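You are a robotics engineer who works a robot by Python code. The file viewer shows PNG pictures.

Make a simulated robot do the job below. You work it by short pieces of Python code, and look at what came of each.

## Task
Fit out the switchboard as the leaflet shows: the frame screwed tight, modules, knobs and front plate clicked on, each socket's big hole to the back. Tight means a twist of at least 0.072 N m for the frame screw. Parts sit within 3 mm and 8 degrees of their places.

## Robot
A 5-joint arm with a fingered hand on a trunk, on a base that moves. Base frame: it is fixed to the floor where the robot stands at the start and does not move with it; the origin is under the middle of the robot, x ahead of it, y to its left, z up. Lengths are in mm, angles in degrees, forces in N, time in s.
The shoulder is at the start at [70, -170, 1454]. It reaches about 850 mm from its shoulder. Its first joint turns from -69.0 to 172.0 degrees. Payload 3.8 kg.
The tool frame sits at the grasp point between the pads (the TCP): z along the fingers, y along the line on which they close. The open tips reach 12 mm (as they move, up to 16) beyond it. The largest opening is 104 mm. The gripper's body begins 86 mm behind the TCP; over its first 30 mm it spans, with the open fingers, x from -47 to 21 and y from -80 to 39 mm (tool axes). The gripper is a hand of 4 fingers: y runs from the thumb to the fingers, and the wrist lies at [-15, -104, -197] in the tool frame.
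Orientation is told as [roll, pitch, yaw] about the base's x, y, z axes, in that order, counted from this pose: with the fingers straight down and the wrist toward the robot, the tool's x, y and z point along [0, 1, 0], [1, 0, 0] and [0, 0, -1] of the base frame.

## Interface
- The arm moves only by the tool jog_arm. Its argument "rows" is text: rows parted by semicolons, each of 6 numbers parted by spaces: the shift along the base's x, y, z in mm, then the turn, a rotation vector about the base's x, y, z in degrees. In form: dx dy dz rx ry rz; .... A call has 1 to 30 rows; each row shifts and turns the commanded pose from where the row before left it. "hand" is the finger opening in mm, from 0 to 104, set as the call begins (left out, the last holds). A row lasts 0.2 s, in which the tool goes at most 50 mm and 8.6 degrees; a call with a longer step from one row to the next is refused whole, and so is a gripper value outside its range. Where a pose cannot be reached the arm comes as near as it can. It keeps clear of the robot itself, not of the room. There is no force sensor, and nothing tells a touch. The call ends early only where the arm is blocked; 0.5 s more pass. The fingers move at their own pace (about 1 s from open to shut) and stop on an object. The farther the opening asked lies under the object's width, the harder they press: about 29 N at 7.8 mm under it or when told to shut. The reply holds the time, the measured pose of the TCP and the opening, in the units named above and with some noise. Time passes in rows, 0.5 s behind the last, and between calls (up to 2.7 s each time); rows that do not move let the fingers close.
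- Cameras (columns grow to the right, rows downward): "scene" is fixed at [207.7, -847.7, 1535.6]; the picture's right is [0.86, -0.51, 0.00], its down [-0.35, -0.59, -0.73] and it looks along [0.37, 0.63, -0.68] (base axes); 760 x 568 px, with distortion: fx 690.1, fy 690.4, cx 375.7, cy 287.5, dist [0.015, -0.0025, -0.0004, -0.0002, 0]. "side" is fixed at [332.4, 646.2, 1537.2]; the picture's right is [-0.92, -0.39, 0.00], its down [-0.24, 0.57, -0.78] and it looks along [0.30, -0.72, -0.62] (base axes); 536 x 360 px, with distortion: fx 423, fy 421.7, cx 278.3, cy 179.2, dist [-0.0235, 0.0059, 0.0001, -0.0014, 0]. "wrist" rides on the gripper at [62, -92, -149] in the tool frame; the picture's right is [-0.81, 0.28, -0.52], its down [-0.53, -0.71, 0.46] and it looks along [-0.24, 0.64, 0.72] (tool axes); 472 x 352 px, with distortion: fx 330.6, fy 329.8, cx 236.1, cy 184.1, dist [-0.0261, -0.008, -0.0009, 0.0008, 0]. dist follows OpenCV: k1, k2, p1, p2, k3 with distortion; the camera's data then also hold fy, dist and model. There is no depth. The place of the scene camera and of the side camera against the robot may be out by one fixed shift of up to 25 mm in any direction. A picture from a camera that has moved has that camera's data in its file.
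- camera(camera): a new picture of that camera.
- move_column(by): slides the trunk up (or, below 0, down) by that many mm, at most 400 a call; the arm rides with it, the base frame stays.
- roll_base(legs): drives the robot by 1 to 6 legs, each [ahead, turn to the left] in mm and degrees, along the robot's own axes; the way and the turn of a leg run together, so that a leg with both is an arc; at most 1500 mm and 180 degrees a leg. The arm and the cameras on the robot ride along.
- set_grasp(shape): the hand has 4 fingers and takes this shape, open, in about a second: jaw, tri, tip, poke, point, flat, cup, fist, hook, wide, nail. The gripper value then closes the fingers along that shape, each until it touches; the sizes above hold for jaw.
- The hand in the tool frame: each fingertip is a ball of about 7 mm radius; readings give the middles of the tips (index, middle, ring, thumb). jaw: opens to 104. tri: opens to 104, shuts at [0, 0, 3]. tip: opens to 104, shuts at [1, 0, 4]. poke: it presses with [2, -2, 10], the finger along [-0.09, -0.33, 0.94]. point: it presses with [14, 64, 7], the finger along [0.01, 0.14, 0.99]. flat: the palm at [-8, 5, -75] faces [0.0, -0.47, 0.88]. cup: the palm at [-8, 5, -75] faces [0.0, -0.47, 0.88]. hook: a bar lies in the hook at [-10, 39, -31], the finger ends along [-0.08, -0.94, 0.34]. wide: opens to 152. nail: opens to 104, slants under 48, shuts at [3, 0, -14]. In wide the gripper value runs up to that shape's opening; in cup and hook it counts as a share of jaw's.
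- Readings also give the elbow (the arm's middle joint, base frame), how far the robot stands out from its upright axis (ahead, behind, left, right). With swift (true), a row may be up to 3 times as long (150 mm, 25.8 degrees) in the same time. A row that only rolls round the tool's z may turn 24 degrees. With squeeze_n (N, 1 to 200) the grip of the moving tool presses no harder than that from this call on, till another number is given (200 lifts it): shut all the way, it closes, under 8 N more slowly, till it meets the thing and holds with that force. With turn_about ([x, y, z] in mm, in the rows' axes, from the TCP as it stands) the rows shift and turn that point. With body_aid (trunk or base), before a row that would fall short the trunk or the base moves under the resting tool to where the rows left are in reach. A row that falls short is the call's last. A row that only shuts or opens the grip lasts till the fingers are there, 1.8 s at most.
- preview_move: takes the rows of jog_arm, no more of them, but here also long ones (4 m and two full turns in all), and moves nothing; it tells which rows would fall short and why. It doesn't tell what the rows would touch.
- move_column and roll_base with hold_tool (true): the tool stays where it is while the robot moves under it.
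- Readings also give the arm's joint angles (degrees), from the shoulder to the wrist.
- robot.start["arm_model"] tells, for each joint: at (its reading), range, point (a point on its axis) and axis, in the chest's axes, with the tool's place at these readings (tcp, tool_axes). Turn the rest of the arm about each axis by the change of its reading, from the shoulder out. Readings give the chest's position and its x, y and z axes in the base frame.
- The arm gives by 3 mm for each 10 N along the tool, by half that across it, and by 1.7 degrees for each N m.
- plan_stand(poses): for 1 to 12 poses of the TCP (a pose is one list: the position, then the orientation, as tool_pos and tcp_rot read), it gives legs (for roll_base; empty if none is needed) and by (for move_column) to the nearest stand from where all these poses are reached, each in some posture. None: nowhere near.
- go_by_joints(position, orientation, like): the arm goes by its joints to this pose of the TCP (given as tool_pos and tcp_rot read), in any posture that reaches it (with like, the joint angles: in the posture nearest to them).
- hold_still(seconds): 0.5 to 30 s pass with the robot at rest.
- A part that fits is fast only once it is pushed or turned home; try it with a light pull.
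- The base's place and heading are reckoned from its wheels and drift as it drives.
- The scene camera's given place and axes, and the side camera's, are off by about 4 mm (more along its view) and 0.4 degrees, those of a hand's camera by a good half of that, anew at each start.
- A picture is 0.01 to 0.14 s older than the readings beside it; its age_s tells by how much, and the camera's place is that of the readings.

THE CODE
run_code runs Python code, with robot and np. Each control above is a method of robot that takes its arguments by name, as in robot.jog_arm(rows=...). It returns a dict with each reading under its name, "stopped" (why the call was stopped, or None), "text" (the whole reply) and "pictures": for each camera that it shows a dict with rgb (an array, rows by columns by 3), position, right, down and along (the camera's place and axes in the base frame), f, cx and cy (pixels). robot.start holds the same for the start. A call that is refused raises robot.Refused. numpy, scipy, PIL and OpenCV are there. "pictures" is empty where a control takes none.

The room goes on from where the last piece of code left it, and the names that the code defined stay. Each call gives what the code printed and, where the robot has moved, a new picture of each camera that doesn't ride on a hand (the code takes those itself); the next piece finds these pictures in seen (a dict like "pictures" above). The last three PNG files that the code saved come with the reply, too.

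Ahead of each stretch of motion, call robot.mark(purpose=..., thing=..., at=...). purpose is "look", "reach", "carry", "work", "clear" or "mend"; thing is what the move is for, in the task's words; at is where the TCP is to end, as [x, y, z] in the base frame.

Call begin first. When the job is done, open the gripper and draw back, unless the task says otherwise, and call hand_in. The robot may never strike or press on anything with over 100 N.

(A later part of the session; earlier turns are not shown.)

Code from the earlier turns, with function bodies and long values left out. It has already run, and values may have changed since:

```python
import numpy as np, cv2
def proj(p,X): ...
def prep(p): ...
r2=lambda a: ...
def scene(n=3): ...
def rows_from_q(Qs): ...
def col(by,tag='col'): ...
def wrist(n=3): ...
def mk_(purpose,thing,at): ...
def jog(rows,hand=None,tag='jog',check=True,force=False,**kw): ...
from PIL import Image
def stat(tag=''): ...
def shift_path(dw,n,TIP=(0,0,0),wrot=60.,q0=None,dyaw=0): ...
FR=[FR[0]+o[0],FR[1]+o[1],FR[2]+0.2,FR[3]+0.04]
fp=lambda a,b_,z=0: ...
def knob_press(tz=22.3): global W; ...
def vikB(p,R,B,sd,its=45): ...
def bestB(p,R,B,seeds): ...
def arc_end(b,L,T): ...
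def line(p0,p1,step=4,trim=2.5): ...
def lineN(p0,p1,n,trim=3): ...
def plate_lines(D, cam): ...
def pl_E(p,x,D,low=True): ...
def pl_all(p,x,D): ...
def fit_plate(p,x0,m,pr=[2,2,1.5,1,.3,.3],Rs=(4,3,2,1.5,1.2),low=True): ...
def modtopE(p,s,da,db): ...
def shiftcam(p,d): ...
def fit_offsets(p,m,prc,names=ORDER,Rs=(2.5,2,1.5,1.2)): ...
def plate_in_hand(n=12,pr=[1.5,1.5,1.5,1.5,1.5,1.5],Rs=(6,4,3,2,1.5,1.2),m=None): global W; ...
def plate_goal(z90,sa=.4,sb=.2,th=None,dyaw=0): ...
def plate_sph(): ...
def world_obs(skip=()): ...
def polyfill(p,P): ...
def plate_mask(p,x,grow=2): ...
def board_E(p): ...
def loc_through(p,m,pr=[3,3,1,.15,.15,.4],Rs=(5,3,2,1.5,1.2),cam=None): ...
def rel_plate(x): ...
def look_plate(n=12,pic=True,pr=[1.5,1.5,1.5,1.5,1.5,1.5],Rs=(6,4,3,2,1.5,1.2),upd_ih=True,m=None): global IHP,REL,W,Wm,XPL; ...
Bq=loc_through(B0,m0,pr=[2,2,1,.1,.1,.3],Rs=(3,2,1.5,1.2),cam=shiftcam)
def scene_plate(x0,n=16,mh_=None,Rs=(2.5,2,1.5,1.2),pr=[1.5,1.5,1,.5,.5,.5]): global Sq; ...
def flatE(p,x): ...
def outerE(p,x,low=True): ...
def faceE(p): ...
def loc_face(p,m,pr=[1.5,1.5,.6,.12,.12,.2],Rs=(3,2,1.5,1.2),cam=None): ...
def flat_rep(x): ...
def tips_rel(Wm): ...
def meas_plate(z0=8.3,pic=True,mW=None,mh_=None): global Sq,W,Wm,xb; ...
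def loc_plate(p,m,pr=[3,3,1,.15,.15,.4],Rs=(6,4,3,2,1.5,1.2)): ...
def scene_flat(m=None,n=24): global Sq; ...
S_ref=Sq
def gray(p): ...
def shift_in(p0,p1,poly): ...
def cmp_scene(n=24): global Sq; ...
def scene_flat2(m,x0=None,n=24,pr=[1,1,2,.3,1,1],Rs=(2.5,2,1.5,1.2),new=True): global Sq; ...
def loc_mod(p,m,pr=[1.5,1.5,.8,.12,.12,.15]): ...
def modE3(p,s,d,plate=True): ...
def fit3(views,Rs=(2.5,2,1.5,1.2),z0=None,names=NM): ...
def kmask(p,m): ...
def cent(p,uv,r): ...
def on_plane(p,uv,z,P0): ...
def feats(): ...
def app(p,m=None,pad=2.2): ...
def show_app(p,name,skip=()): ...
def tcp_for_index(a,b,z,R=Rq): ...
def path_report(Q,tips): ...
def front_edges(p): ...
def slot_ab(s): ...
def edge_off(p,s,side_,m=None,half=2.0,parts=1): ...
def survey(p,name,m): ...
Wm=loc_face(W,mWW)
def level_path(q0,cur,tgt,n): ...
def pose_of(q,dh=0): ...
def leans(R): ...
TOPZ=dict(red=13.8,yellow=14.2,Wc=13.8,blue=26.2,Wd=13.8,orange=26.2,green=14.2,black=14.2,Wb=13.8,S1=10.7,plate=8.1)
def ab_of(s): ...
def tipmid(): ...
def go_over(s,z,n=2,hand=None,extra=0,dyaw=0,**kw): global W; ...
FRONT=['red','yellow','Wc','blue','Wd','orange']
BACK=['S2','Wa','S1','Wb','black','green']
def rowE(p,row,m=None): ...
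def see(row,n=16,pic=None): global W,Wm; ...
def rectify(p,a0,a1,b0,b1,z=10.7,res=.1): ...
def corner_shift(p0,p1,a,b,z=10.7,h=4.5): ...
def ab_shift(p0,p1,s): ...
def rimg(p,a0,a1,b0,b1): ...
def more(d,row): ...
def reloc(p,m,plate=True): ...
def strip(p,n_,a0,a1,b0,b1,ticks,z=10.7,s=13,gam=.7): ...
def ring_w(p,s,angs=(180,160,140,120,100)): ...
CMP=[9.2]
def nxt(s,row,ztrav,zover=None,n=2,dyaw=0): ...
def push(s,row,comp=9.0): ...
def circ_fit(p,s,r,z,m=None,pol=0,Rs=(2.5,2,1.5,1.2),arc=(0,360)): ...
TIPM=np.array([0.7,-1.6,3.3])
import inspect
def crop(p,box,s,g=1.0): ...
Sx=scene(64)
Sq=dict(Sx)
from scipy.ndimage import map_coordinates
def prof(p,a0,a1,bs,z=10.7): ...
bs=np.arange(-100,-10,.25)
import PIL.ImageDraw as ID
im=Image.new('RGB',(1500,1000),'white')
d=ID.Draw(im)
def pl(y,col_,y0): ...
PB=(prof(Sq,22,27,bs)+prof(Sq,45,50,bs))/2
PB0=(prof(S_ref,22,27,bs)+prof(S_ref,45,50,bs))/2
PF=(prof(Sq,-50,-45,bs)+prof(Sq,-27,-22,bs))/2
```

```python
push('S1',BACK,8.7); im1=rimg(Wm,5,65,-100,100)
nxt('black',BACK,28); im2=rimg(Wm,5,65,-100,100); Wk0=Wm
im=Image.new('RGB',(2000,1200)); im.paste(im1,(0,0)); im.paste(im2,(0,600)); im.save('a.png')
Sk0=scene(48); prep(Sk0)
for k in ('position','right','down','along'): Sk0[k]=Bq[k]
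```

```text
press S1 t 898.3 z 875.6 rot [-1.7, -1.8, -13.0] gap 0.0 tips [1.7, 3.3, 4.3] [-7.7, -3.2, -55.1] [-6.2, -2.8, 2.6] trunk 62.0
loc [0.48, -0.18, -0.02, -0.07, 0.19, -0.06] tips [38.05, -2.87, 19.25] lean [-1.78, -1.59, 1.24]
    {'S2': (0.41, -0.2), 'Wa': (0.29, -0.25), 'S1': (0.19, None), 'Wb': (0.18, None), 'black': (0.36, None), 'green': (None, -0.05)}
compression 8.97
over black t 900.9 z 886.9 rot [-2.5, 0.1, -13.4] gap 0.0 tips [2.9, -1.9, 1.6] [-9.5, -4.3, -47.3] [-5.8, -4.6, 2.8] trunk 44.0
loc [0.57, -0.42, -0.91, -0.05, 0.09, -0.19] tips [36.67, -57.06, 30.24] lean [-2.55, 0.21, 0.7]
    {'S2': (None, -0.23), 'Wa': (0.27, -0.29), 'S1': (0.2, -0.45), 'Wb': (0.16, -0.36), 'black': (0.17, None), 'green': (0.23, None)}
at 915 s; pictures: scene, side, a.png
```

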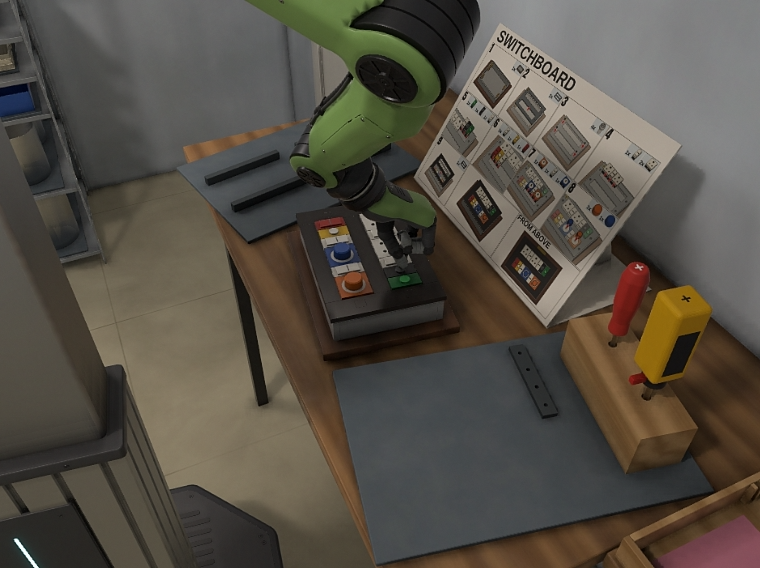

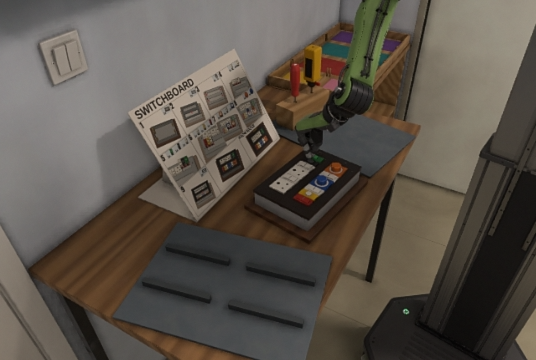

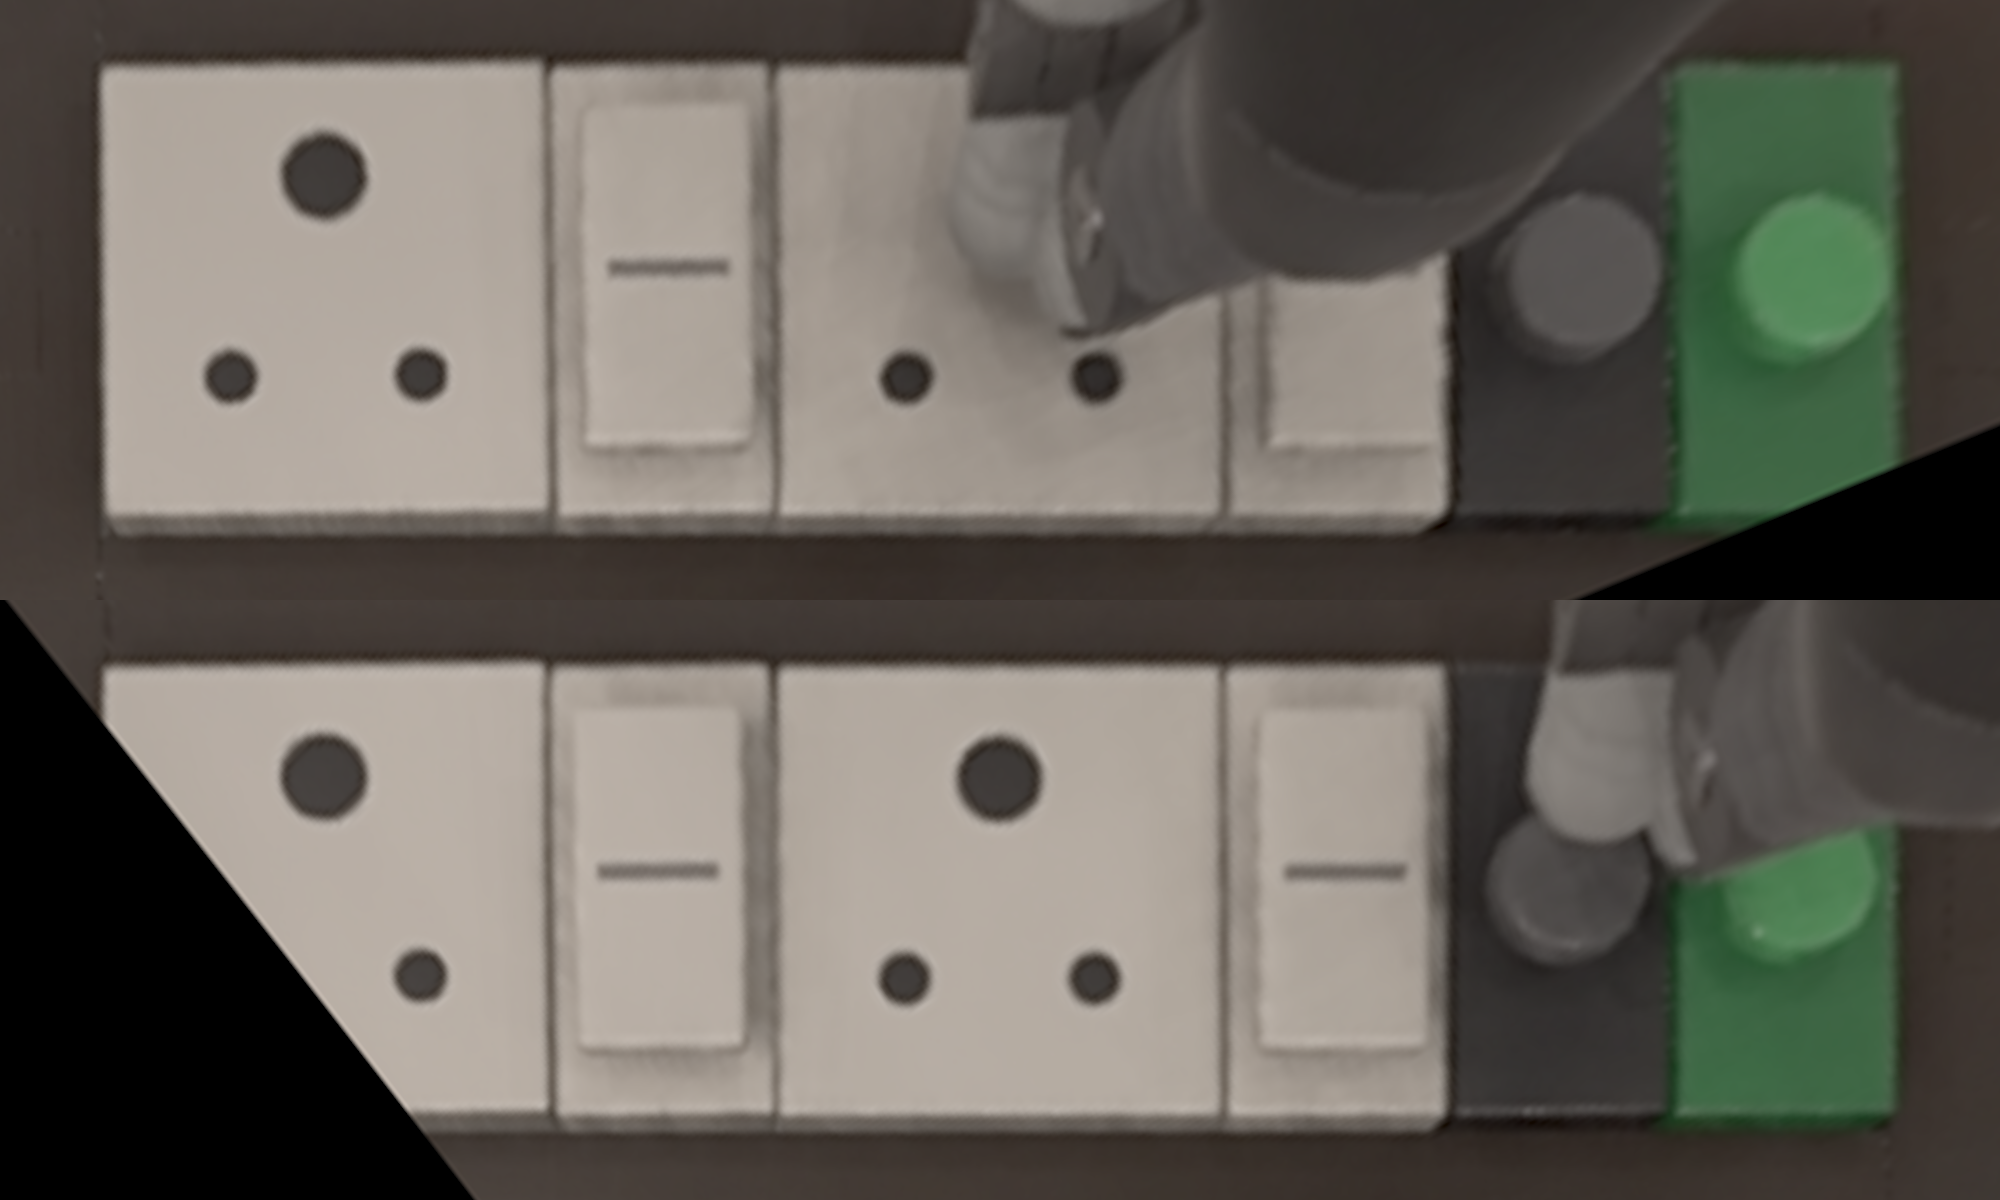

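```python
push('black',BACK,8.5); im1=rimg(Wm,5,65,-100,100)
im=Image.new('RGB',(2000,1200)); im.paste(im2,(0,0)); im.paste(im1,(0,600)); im.save('a.png')
```

```text
press black t 917.4 z 877.9 rot [-2.5, -0.3, -13.5] gap 0.0 tips [1.8, -0.1, 3.5] [-9.5, -4.3, -47.3] [-8.4, -1.7, 0.7] trunk 59.0
loc [0.07, -0.93, 0.02, -0.12, 0.16, -0.15] tips [37.17, -58.18, 22.5] lean [-2.68, -0.05, 0.74]
    {'S2': (None, -0.24), 'Wa': (0.27, -0.28), 'S1': (0.21, -0.43), 'Wb': (0.18, -0.37), 'black': (0.09, None), 'green': (0.25, None)}
compression 7.12
at 917 s; pictures: scene, side, a.png
```

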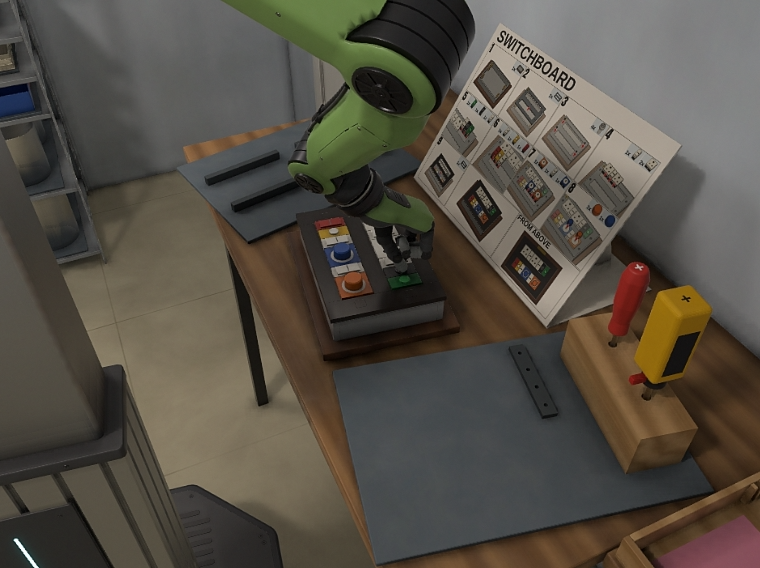

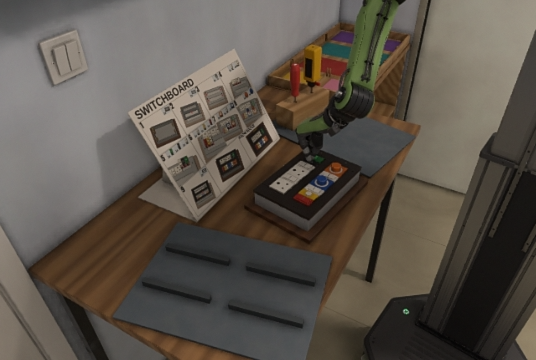

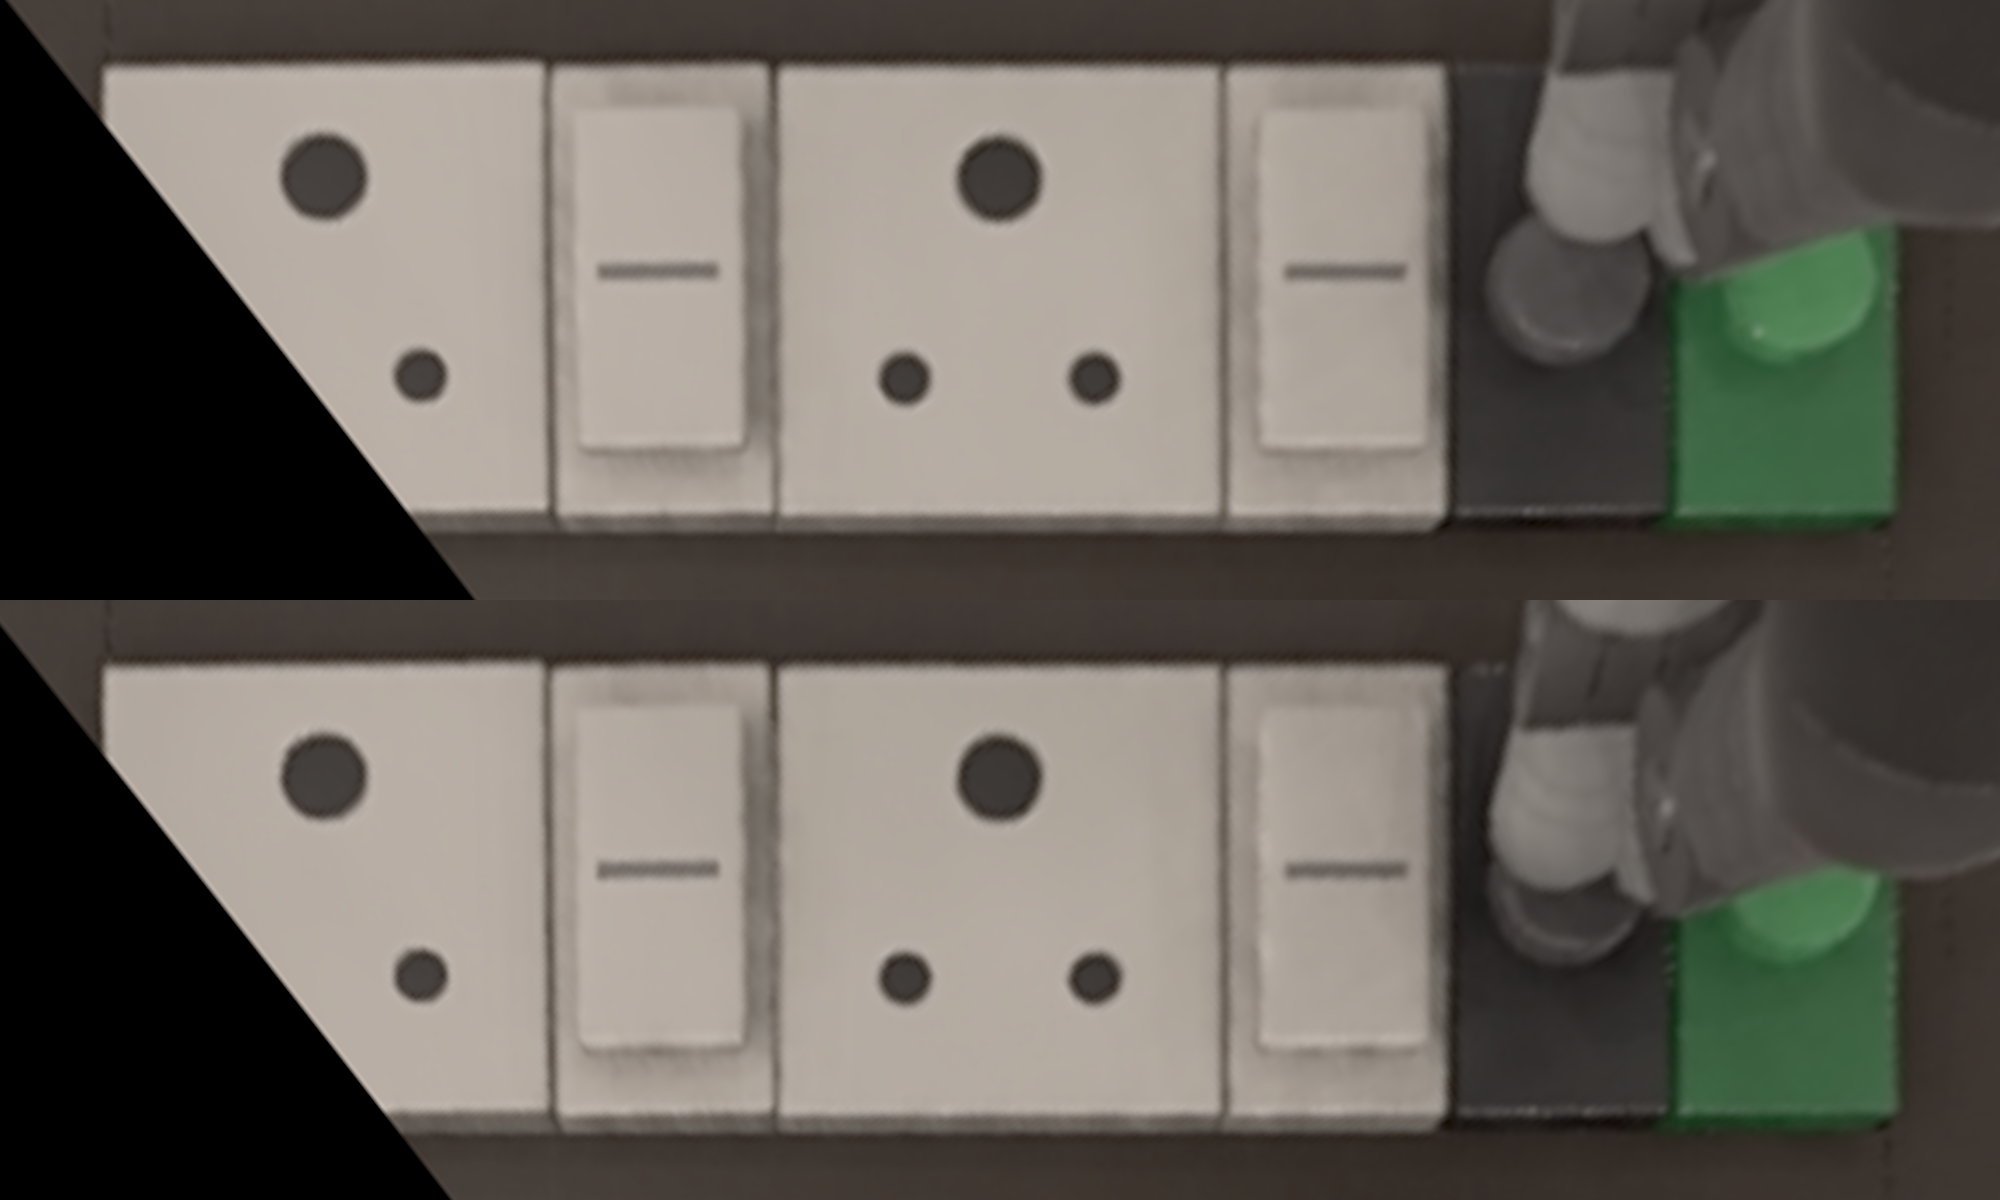

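```python
nxt('green',BACK,27,n=1); im2=rimg(Wm,5,65,-100,100); tips_rel(Wm); im2.save('a.png')
```

```text
over green t 919.9 z 883.9 rot [-3.4, 1.1, -13.5] gap 0.0 tips [1.8, -0.1, 3.5] [-9.5, -4.3, -47.3] [-7.4, -2.5, 1.8] trunk 46.0
loc [1.19, 0.37, 0.63, -0.0, 0.13, -0.13] tips [38.08, -82.07, 28.91] lean [-3.46, 1.24, 0.67]
    {'S2': (None, -0.15), 'Wa': (0.32, -0.3), 'S1': (0.19, -0.47), 'Wb': (0.18, -0.38), 'black': (0.12, 0.23), 'green': (0.21, None)}
tcp [39.4, -79.1, 31.36]
index [1.8, -0.1, 3.5] [39.2, -77.52, 27.76]
middle [-9.5, -4.3, -47.3] [36.22, -85.77, 79.23]
thumb [-7.4, -2.5, 1.8] [36.95, -86.63, 30.06]
at 923 s; pictures: scene, side, a.png
```

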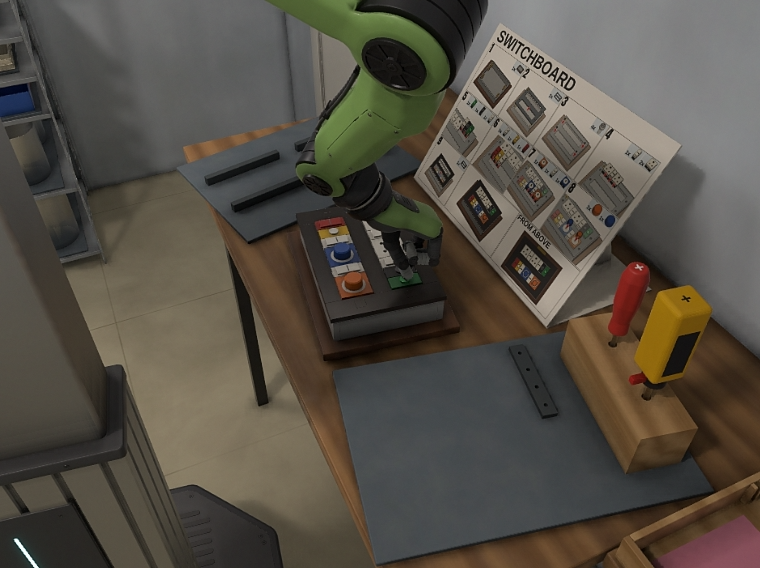

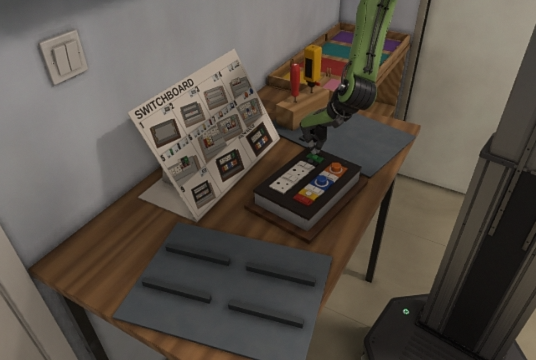

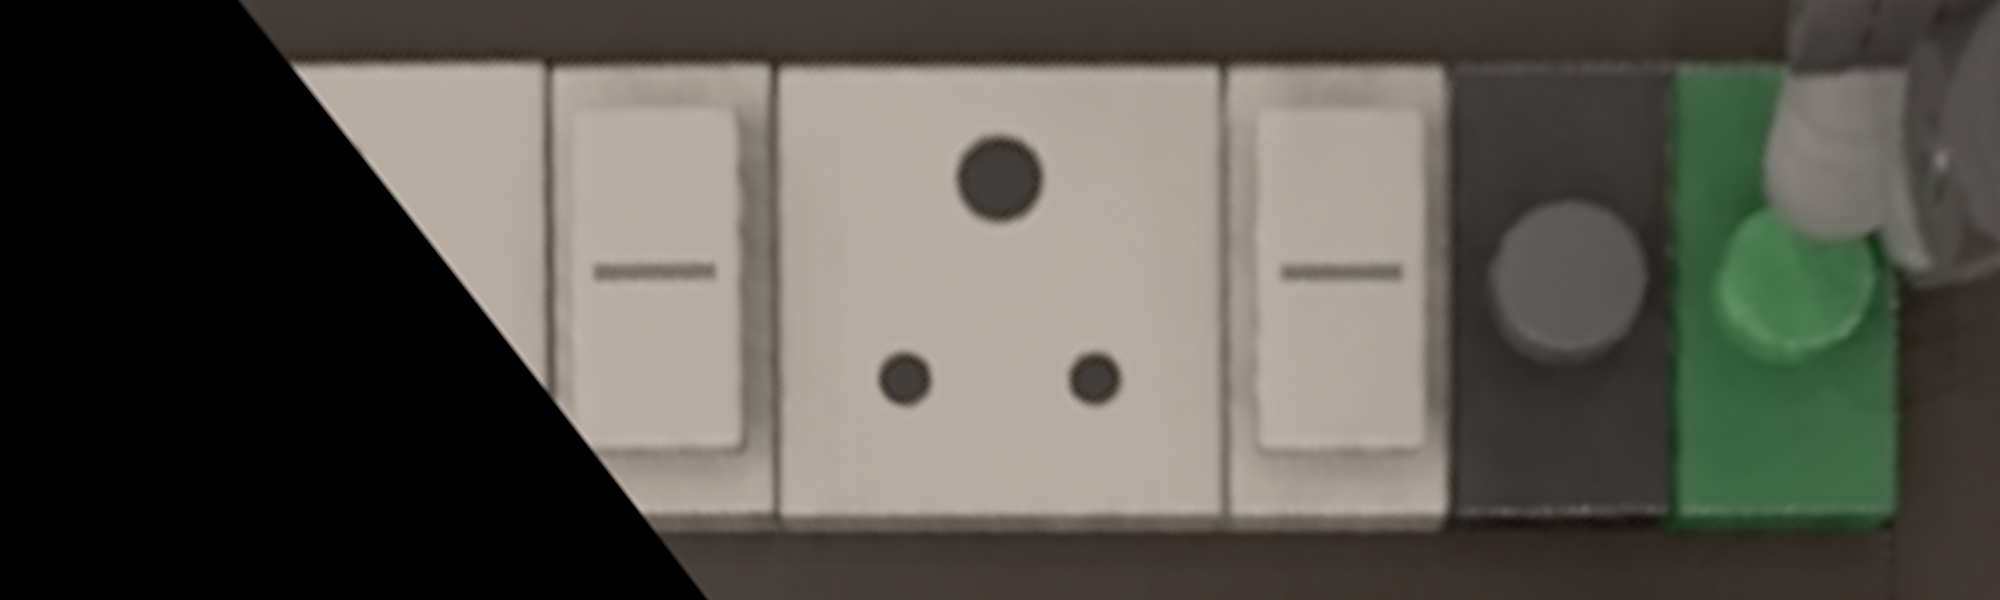

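```python
push('green',BACK,9.0); im1=rimg(Wm,5,65,-100,100); tips_rel(Wm)
im=Image.new('RGB',(2000,1200)); im.paste(im2,(0,0)); im.paste(im1,(0,600)); im.save('a.png')
```

```text
press green t 925.8 z 874.8 rot [-3.4, 0.5, -13.9] gap 0.0 tips [3.0, -2.1, 2.0] [-8.9, -3.0, -50.5] [-7.9, 2.6, 0.6] trunk 61.0
loc [1.16, 0.44, 0.26, -0.07, 0.21, -0.08] tips [42.68, -82.32, 20.7] lean [-3.45, 0.75, 0.45]
    {'Wa': (None, -0.32), 'S1': (0.18, -0.46), 'Wb': (0.2, -0.39), 'black': (0.14, 0.21), 'green': (-0.05, None)}
compression 5.06
tcp [42.43, -79.79, 21.86]
index [3.0, -2.1, 2.0] [40.28, -76.94, 19.71]
middle [-8.9, -3.0, -50.5] [40.16, -85.66, 72.84]
thumb [-7.9, 2.6, 0.6] [45.09, -87.7, 21.7]
at 929 s; pictures: scene, side, a.png
```

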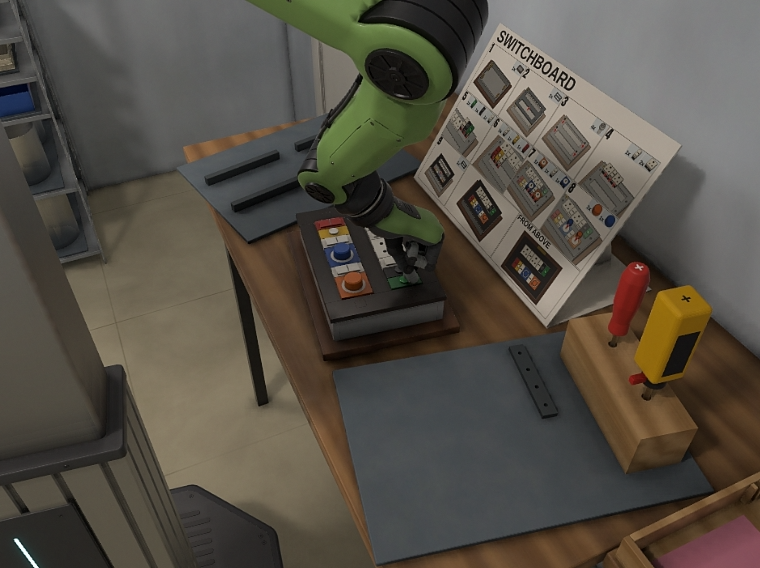

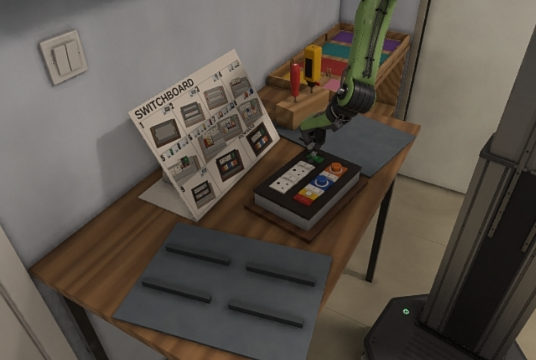

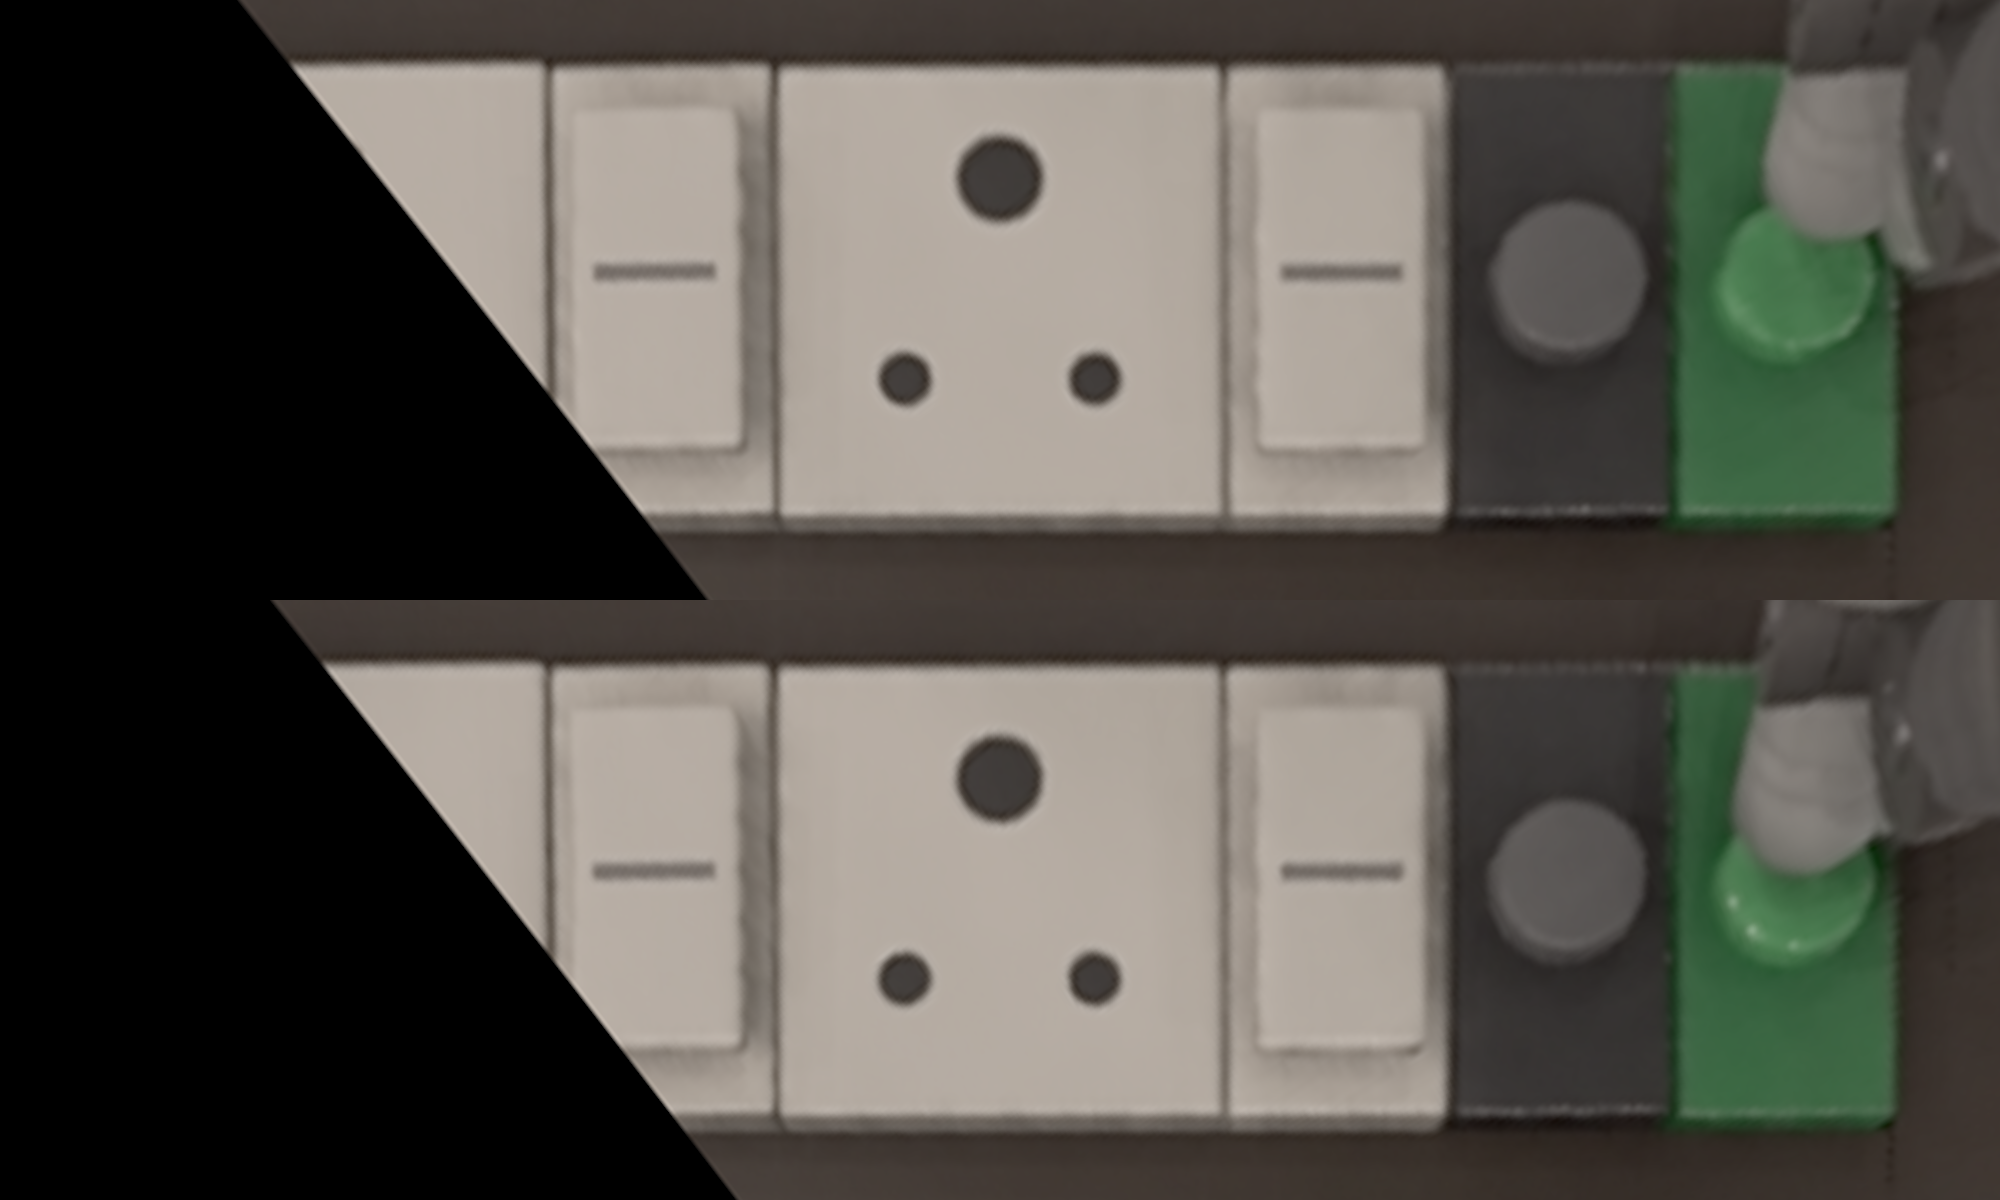

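```python
p0_=Wm; more(3.0,BACK); CMP[0]+=3.0-(p0_['tp'][2]-Wm['tp'][2]); print(CMP); tips_rel(Wm)
im2=rimg(Wm,5,65,-100,100)
im=Image.new('RGB',(2000,1200)); im.paste(im1,(0,0)); im.paste(im2,(0,600)); im.save('a.png')
```

```text
more t 931.1 z 875.9 rot [-3.4, 0.3, -13.9] gap 0.0 tips [3.0, -2.1, 2.0] [-8.3, -2.6, -58.1] [-7.9, 2.0, -0.6] trunk 64.0
loc [1.66, 0.56, -0.35, -0.03, 0.17, -0.05] tips [42.78, -82.29, 21.03] lean [-3.39, 0.52, 0.5]
    {'Wa': (None, -0.29), 'S1': (0.2, -0.44), 'Wb': (0.23, -0.32), 'black': (0.19, 0.09), 'green': (-0.06, None)}
more compression 2.73
[np.float64(7.784588005148976)]
tcp [42.82, -79.81, 21.58]
index [3.0, -2.1, 2.0] [40.67, -76.95, 19.43]
middle [-8.3, -2.6, -58.1] [40.81, -84.68, 80.1]
thumb [-7.9, 2.0, -0.6] [44.89, -87.64, 22.63]
at 934 s; pictures: scene, side, a.png
```

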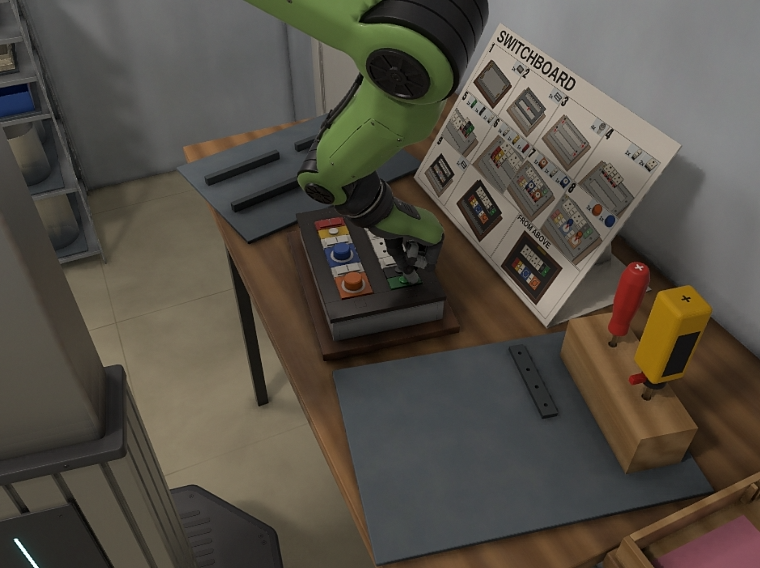

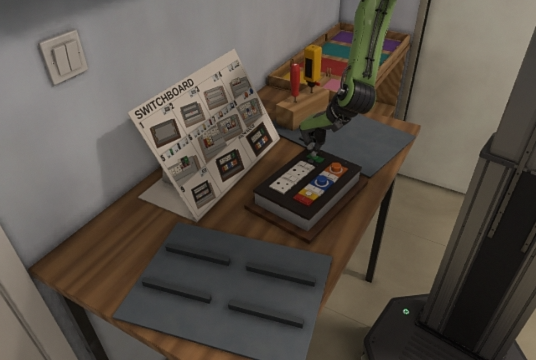

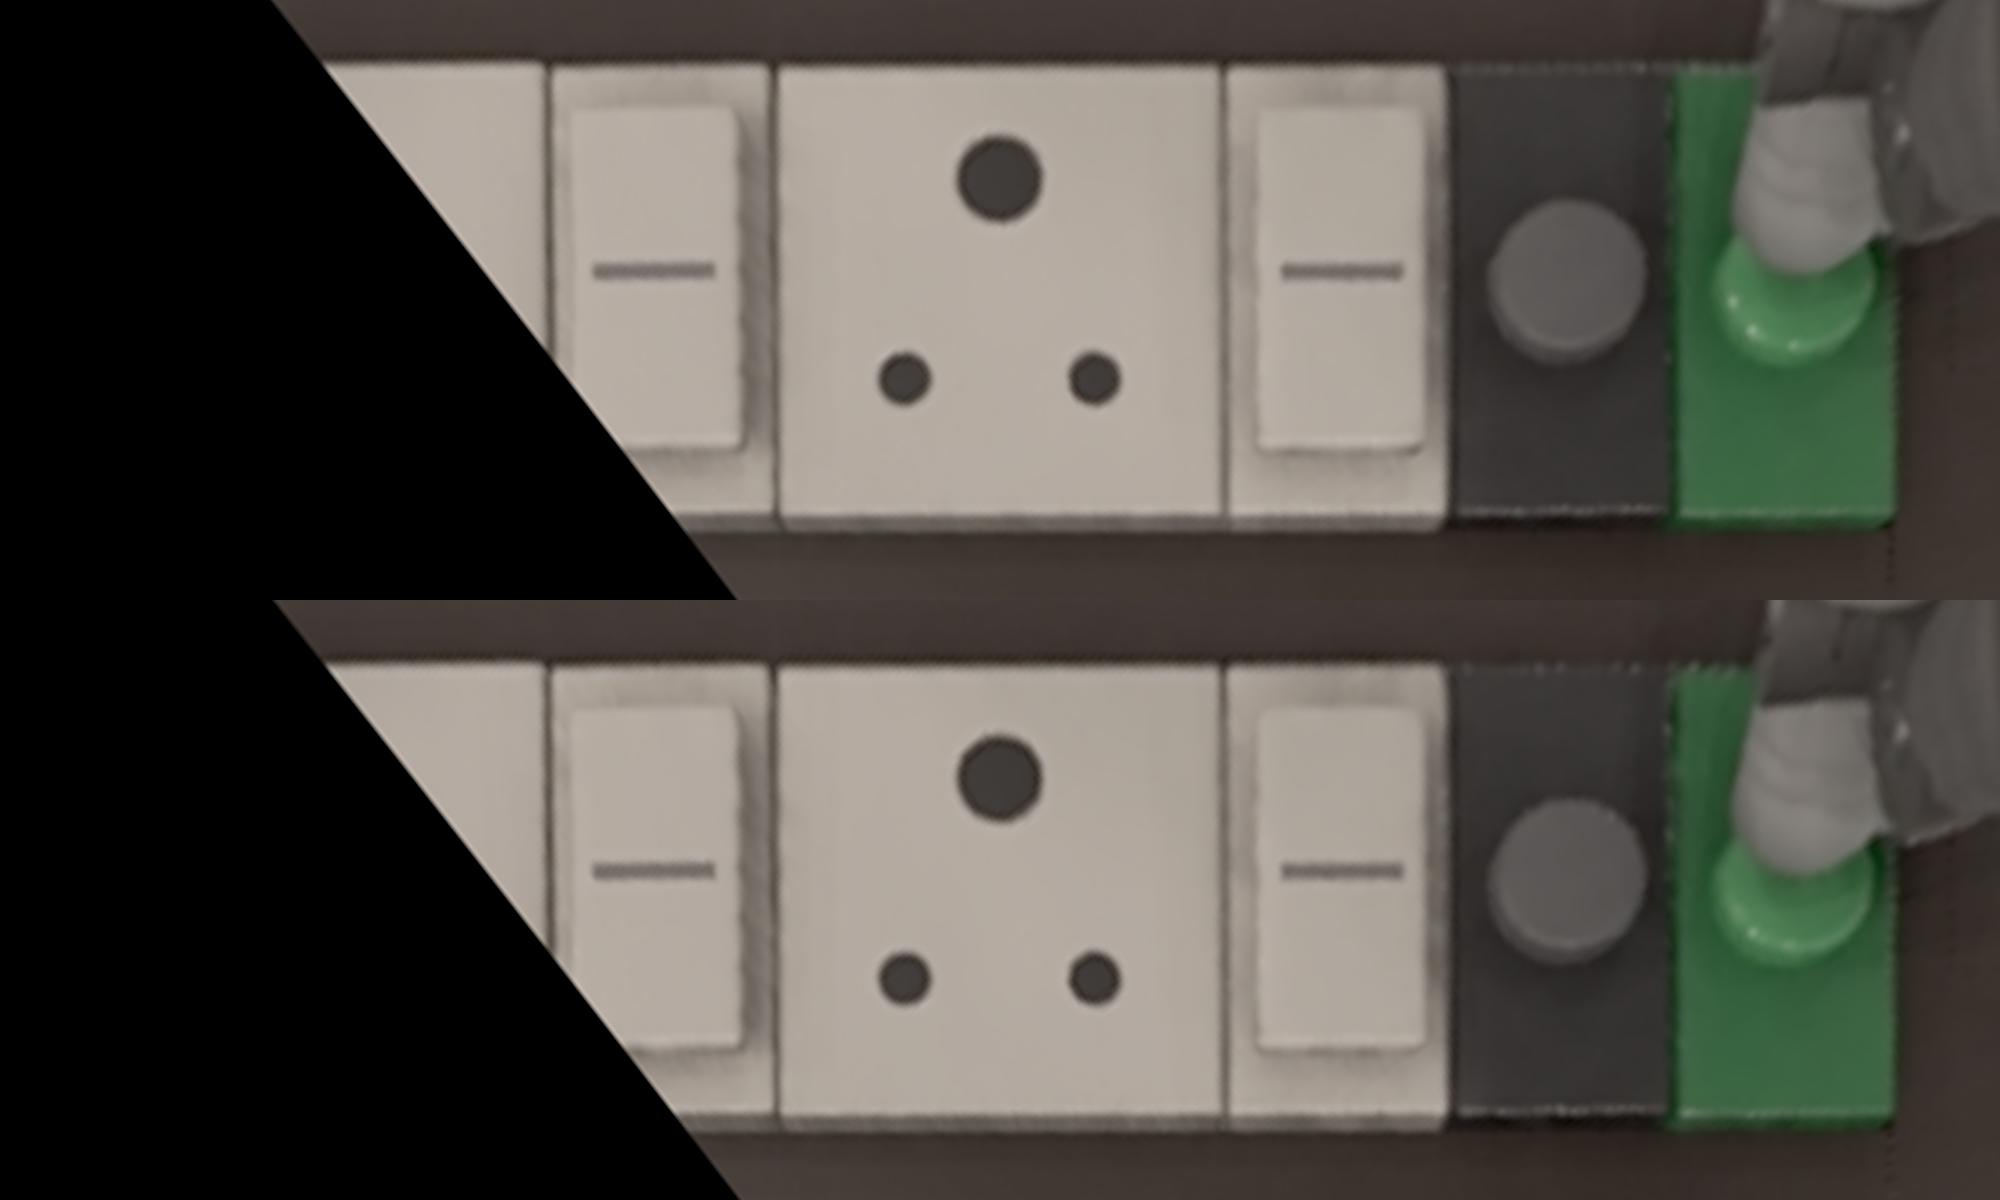

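```python
robot.mark(**mk_('work','front plate (last press, home)',fp(0,0,TOPZ['plate']+11.5)))
zt=(Wm['tp']+Wm['tR']@TIPM)[2]-FR[2]; col(CMP[0]+32-zt)
W=wrist(3); cur=W['tp']+W['tR']@TIPM
Q=shift_path(fp(16,-36,33)-cur,2,TIP=TIPM); jog(list(rows_from_q(Q)),hand=12); stat('half')
go_over('plate',30,hand=0,extra=1,squeeze_n=14); see(BACK); tips_rel(Wm)
rimg(Wm,-65,65,-100,100).save('a.png')
```

```text
end q [-50.8  48.1 108.8 -71.7 122.7] turn [0.09, -0.51, 0.15] miss 0.0
half t 936.5 z 890.8 rot [-3.3, 0.5, -13.7] gap 11.0 tips [0.6, 12.3, 3.7] [-8.3, -3.0, -47.2] [-1.0, -13.7, 2.5] trunk 42.0
over plate t 937.8 z 886.7 rot [-3.2, 1.2, -13.6] gap 0.2 tips [0.9, 6.1, 4.3] [-9.3, -2.8, -50.2] [-1.2, -4.2, 3.6] trunk 42.0
loc [0.9, -0.68, -0.03, -0.09, 0.07, -0.12] tips [2.16, -1.47, 29.57] lean [-3.32, 1.33, 0.65]
    {'S2': (0.33, -0.27), 'Wa': (0.22, -0.28), 'green': (0.1, None)}
tcp [1.3, -1.1, 33.52]
index [0.9, 6.1, 4.3] [7.29, -0.38, 29.04]
middle [-9.3, -2.8, -50.2] [-0.24, -7.49, 84.23]
thumb [-1.2, -4.2, 3.6] [-2.97, -2.55, 30.1]
at 938 s; pictures: scene, side, a.png
```

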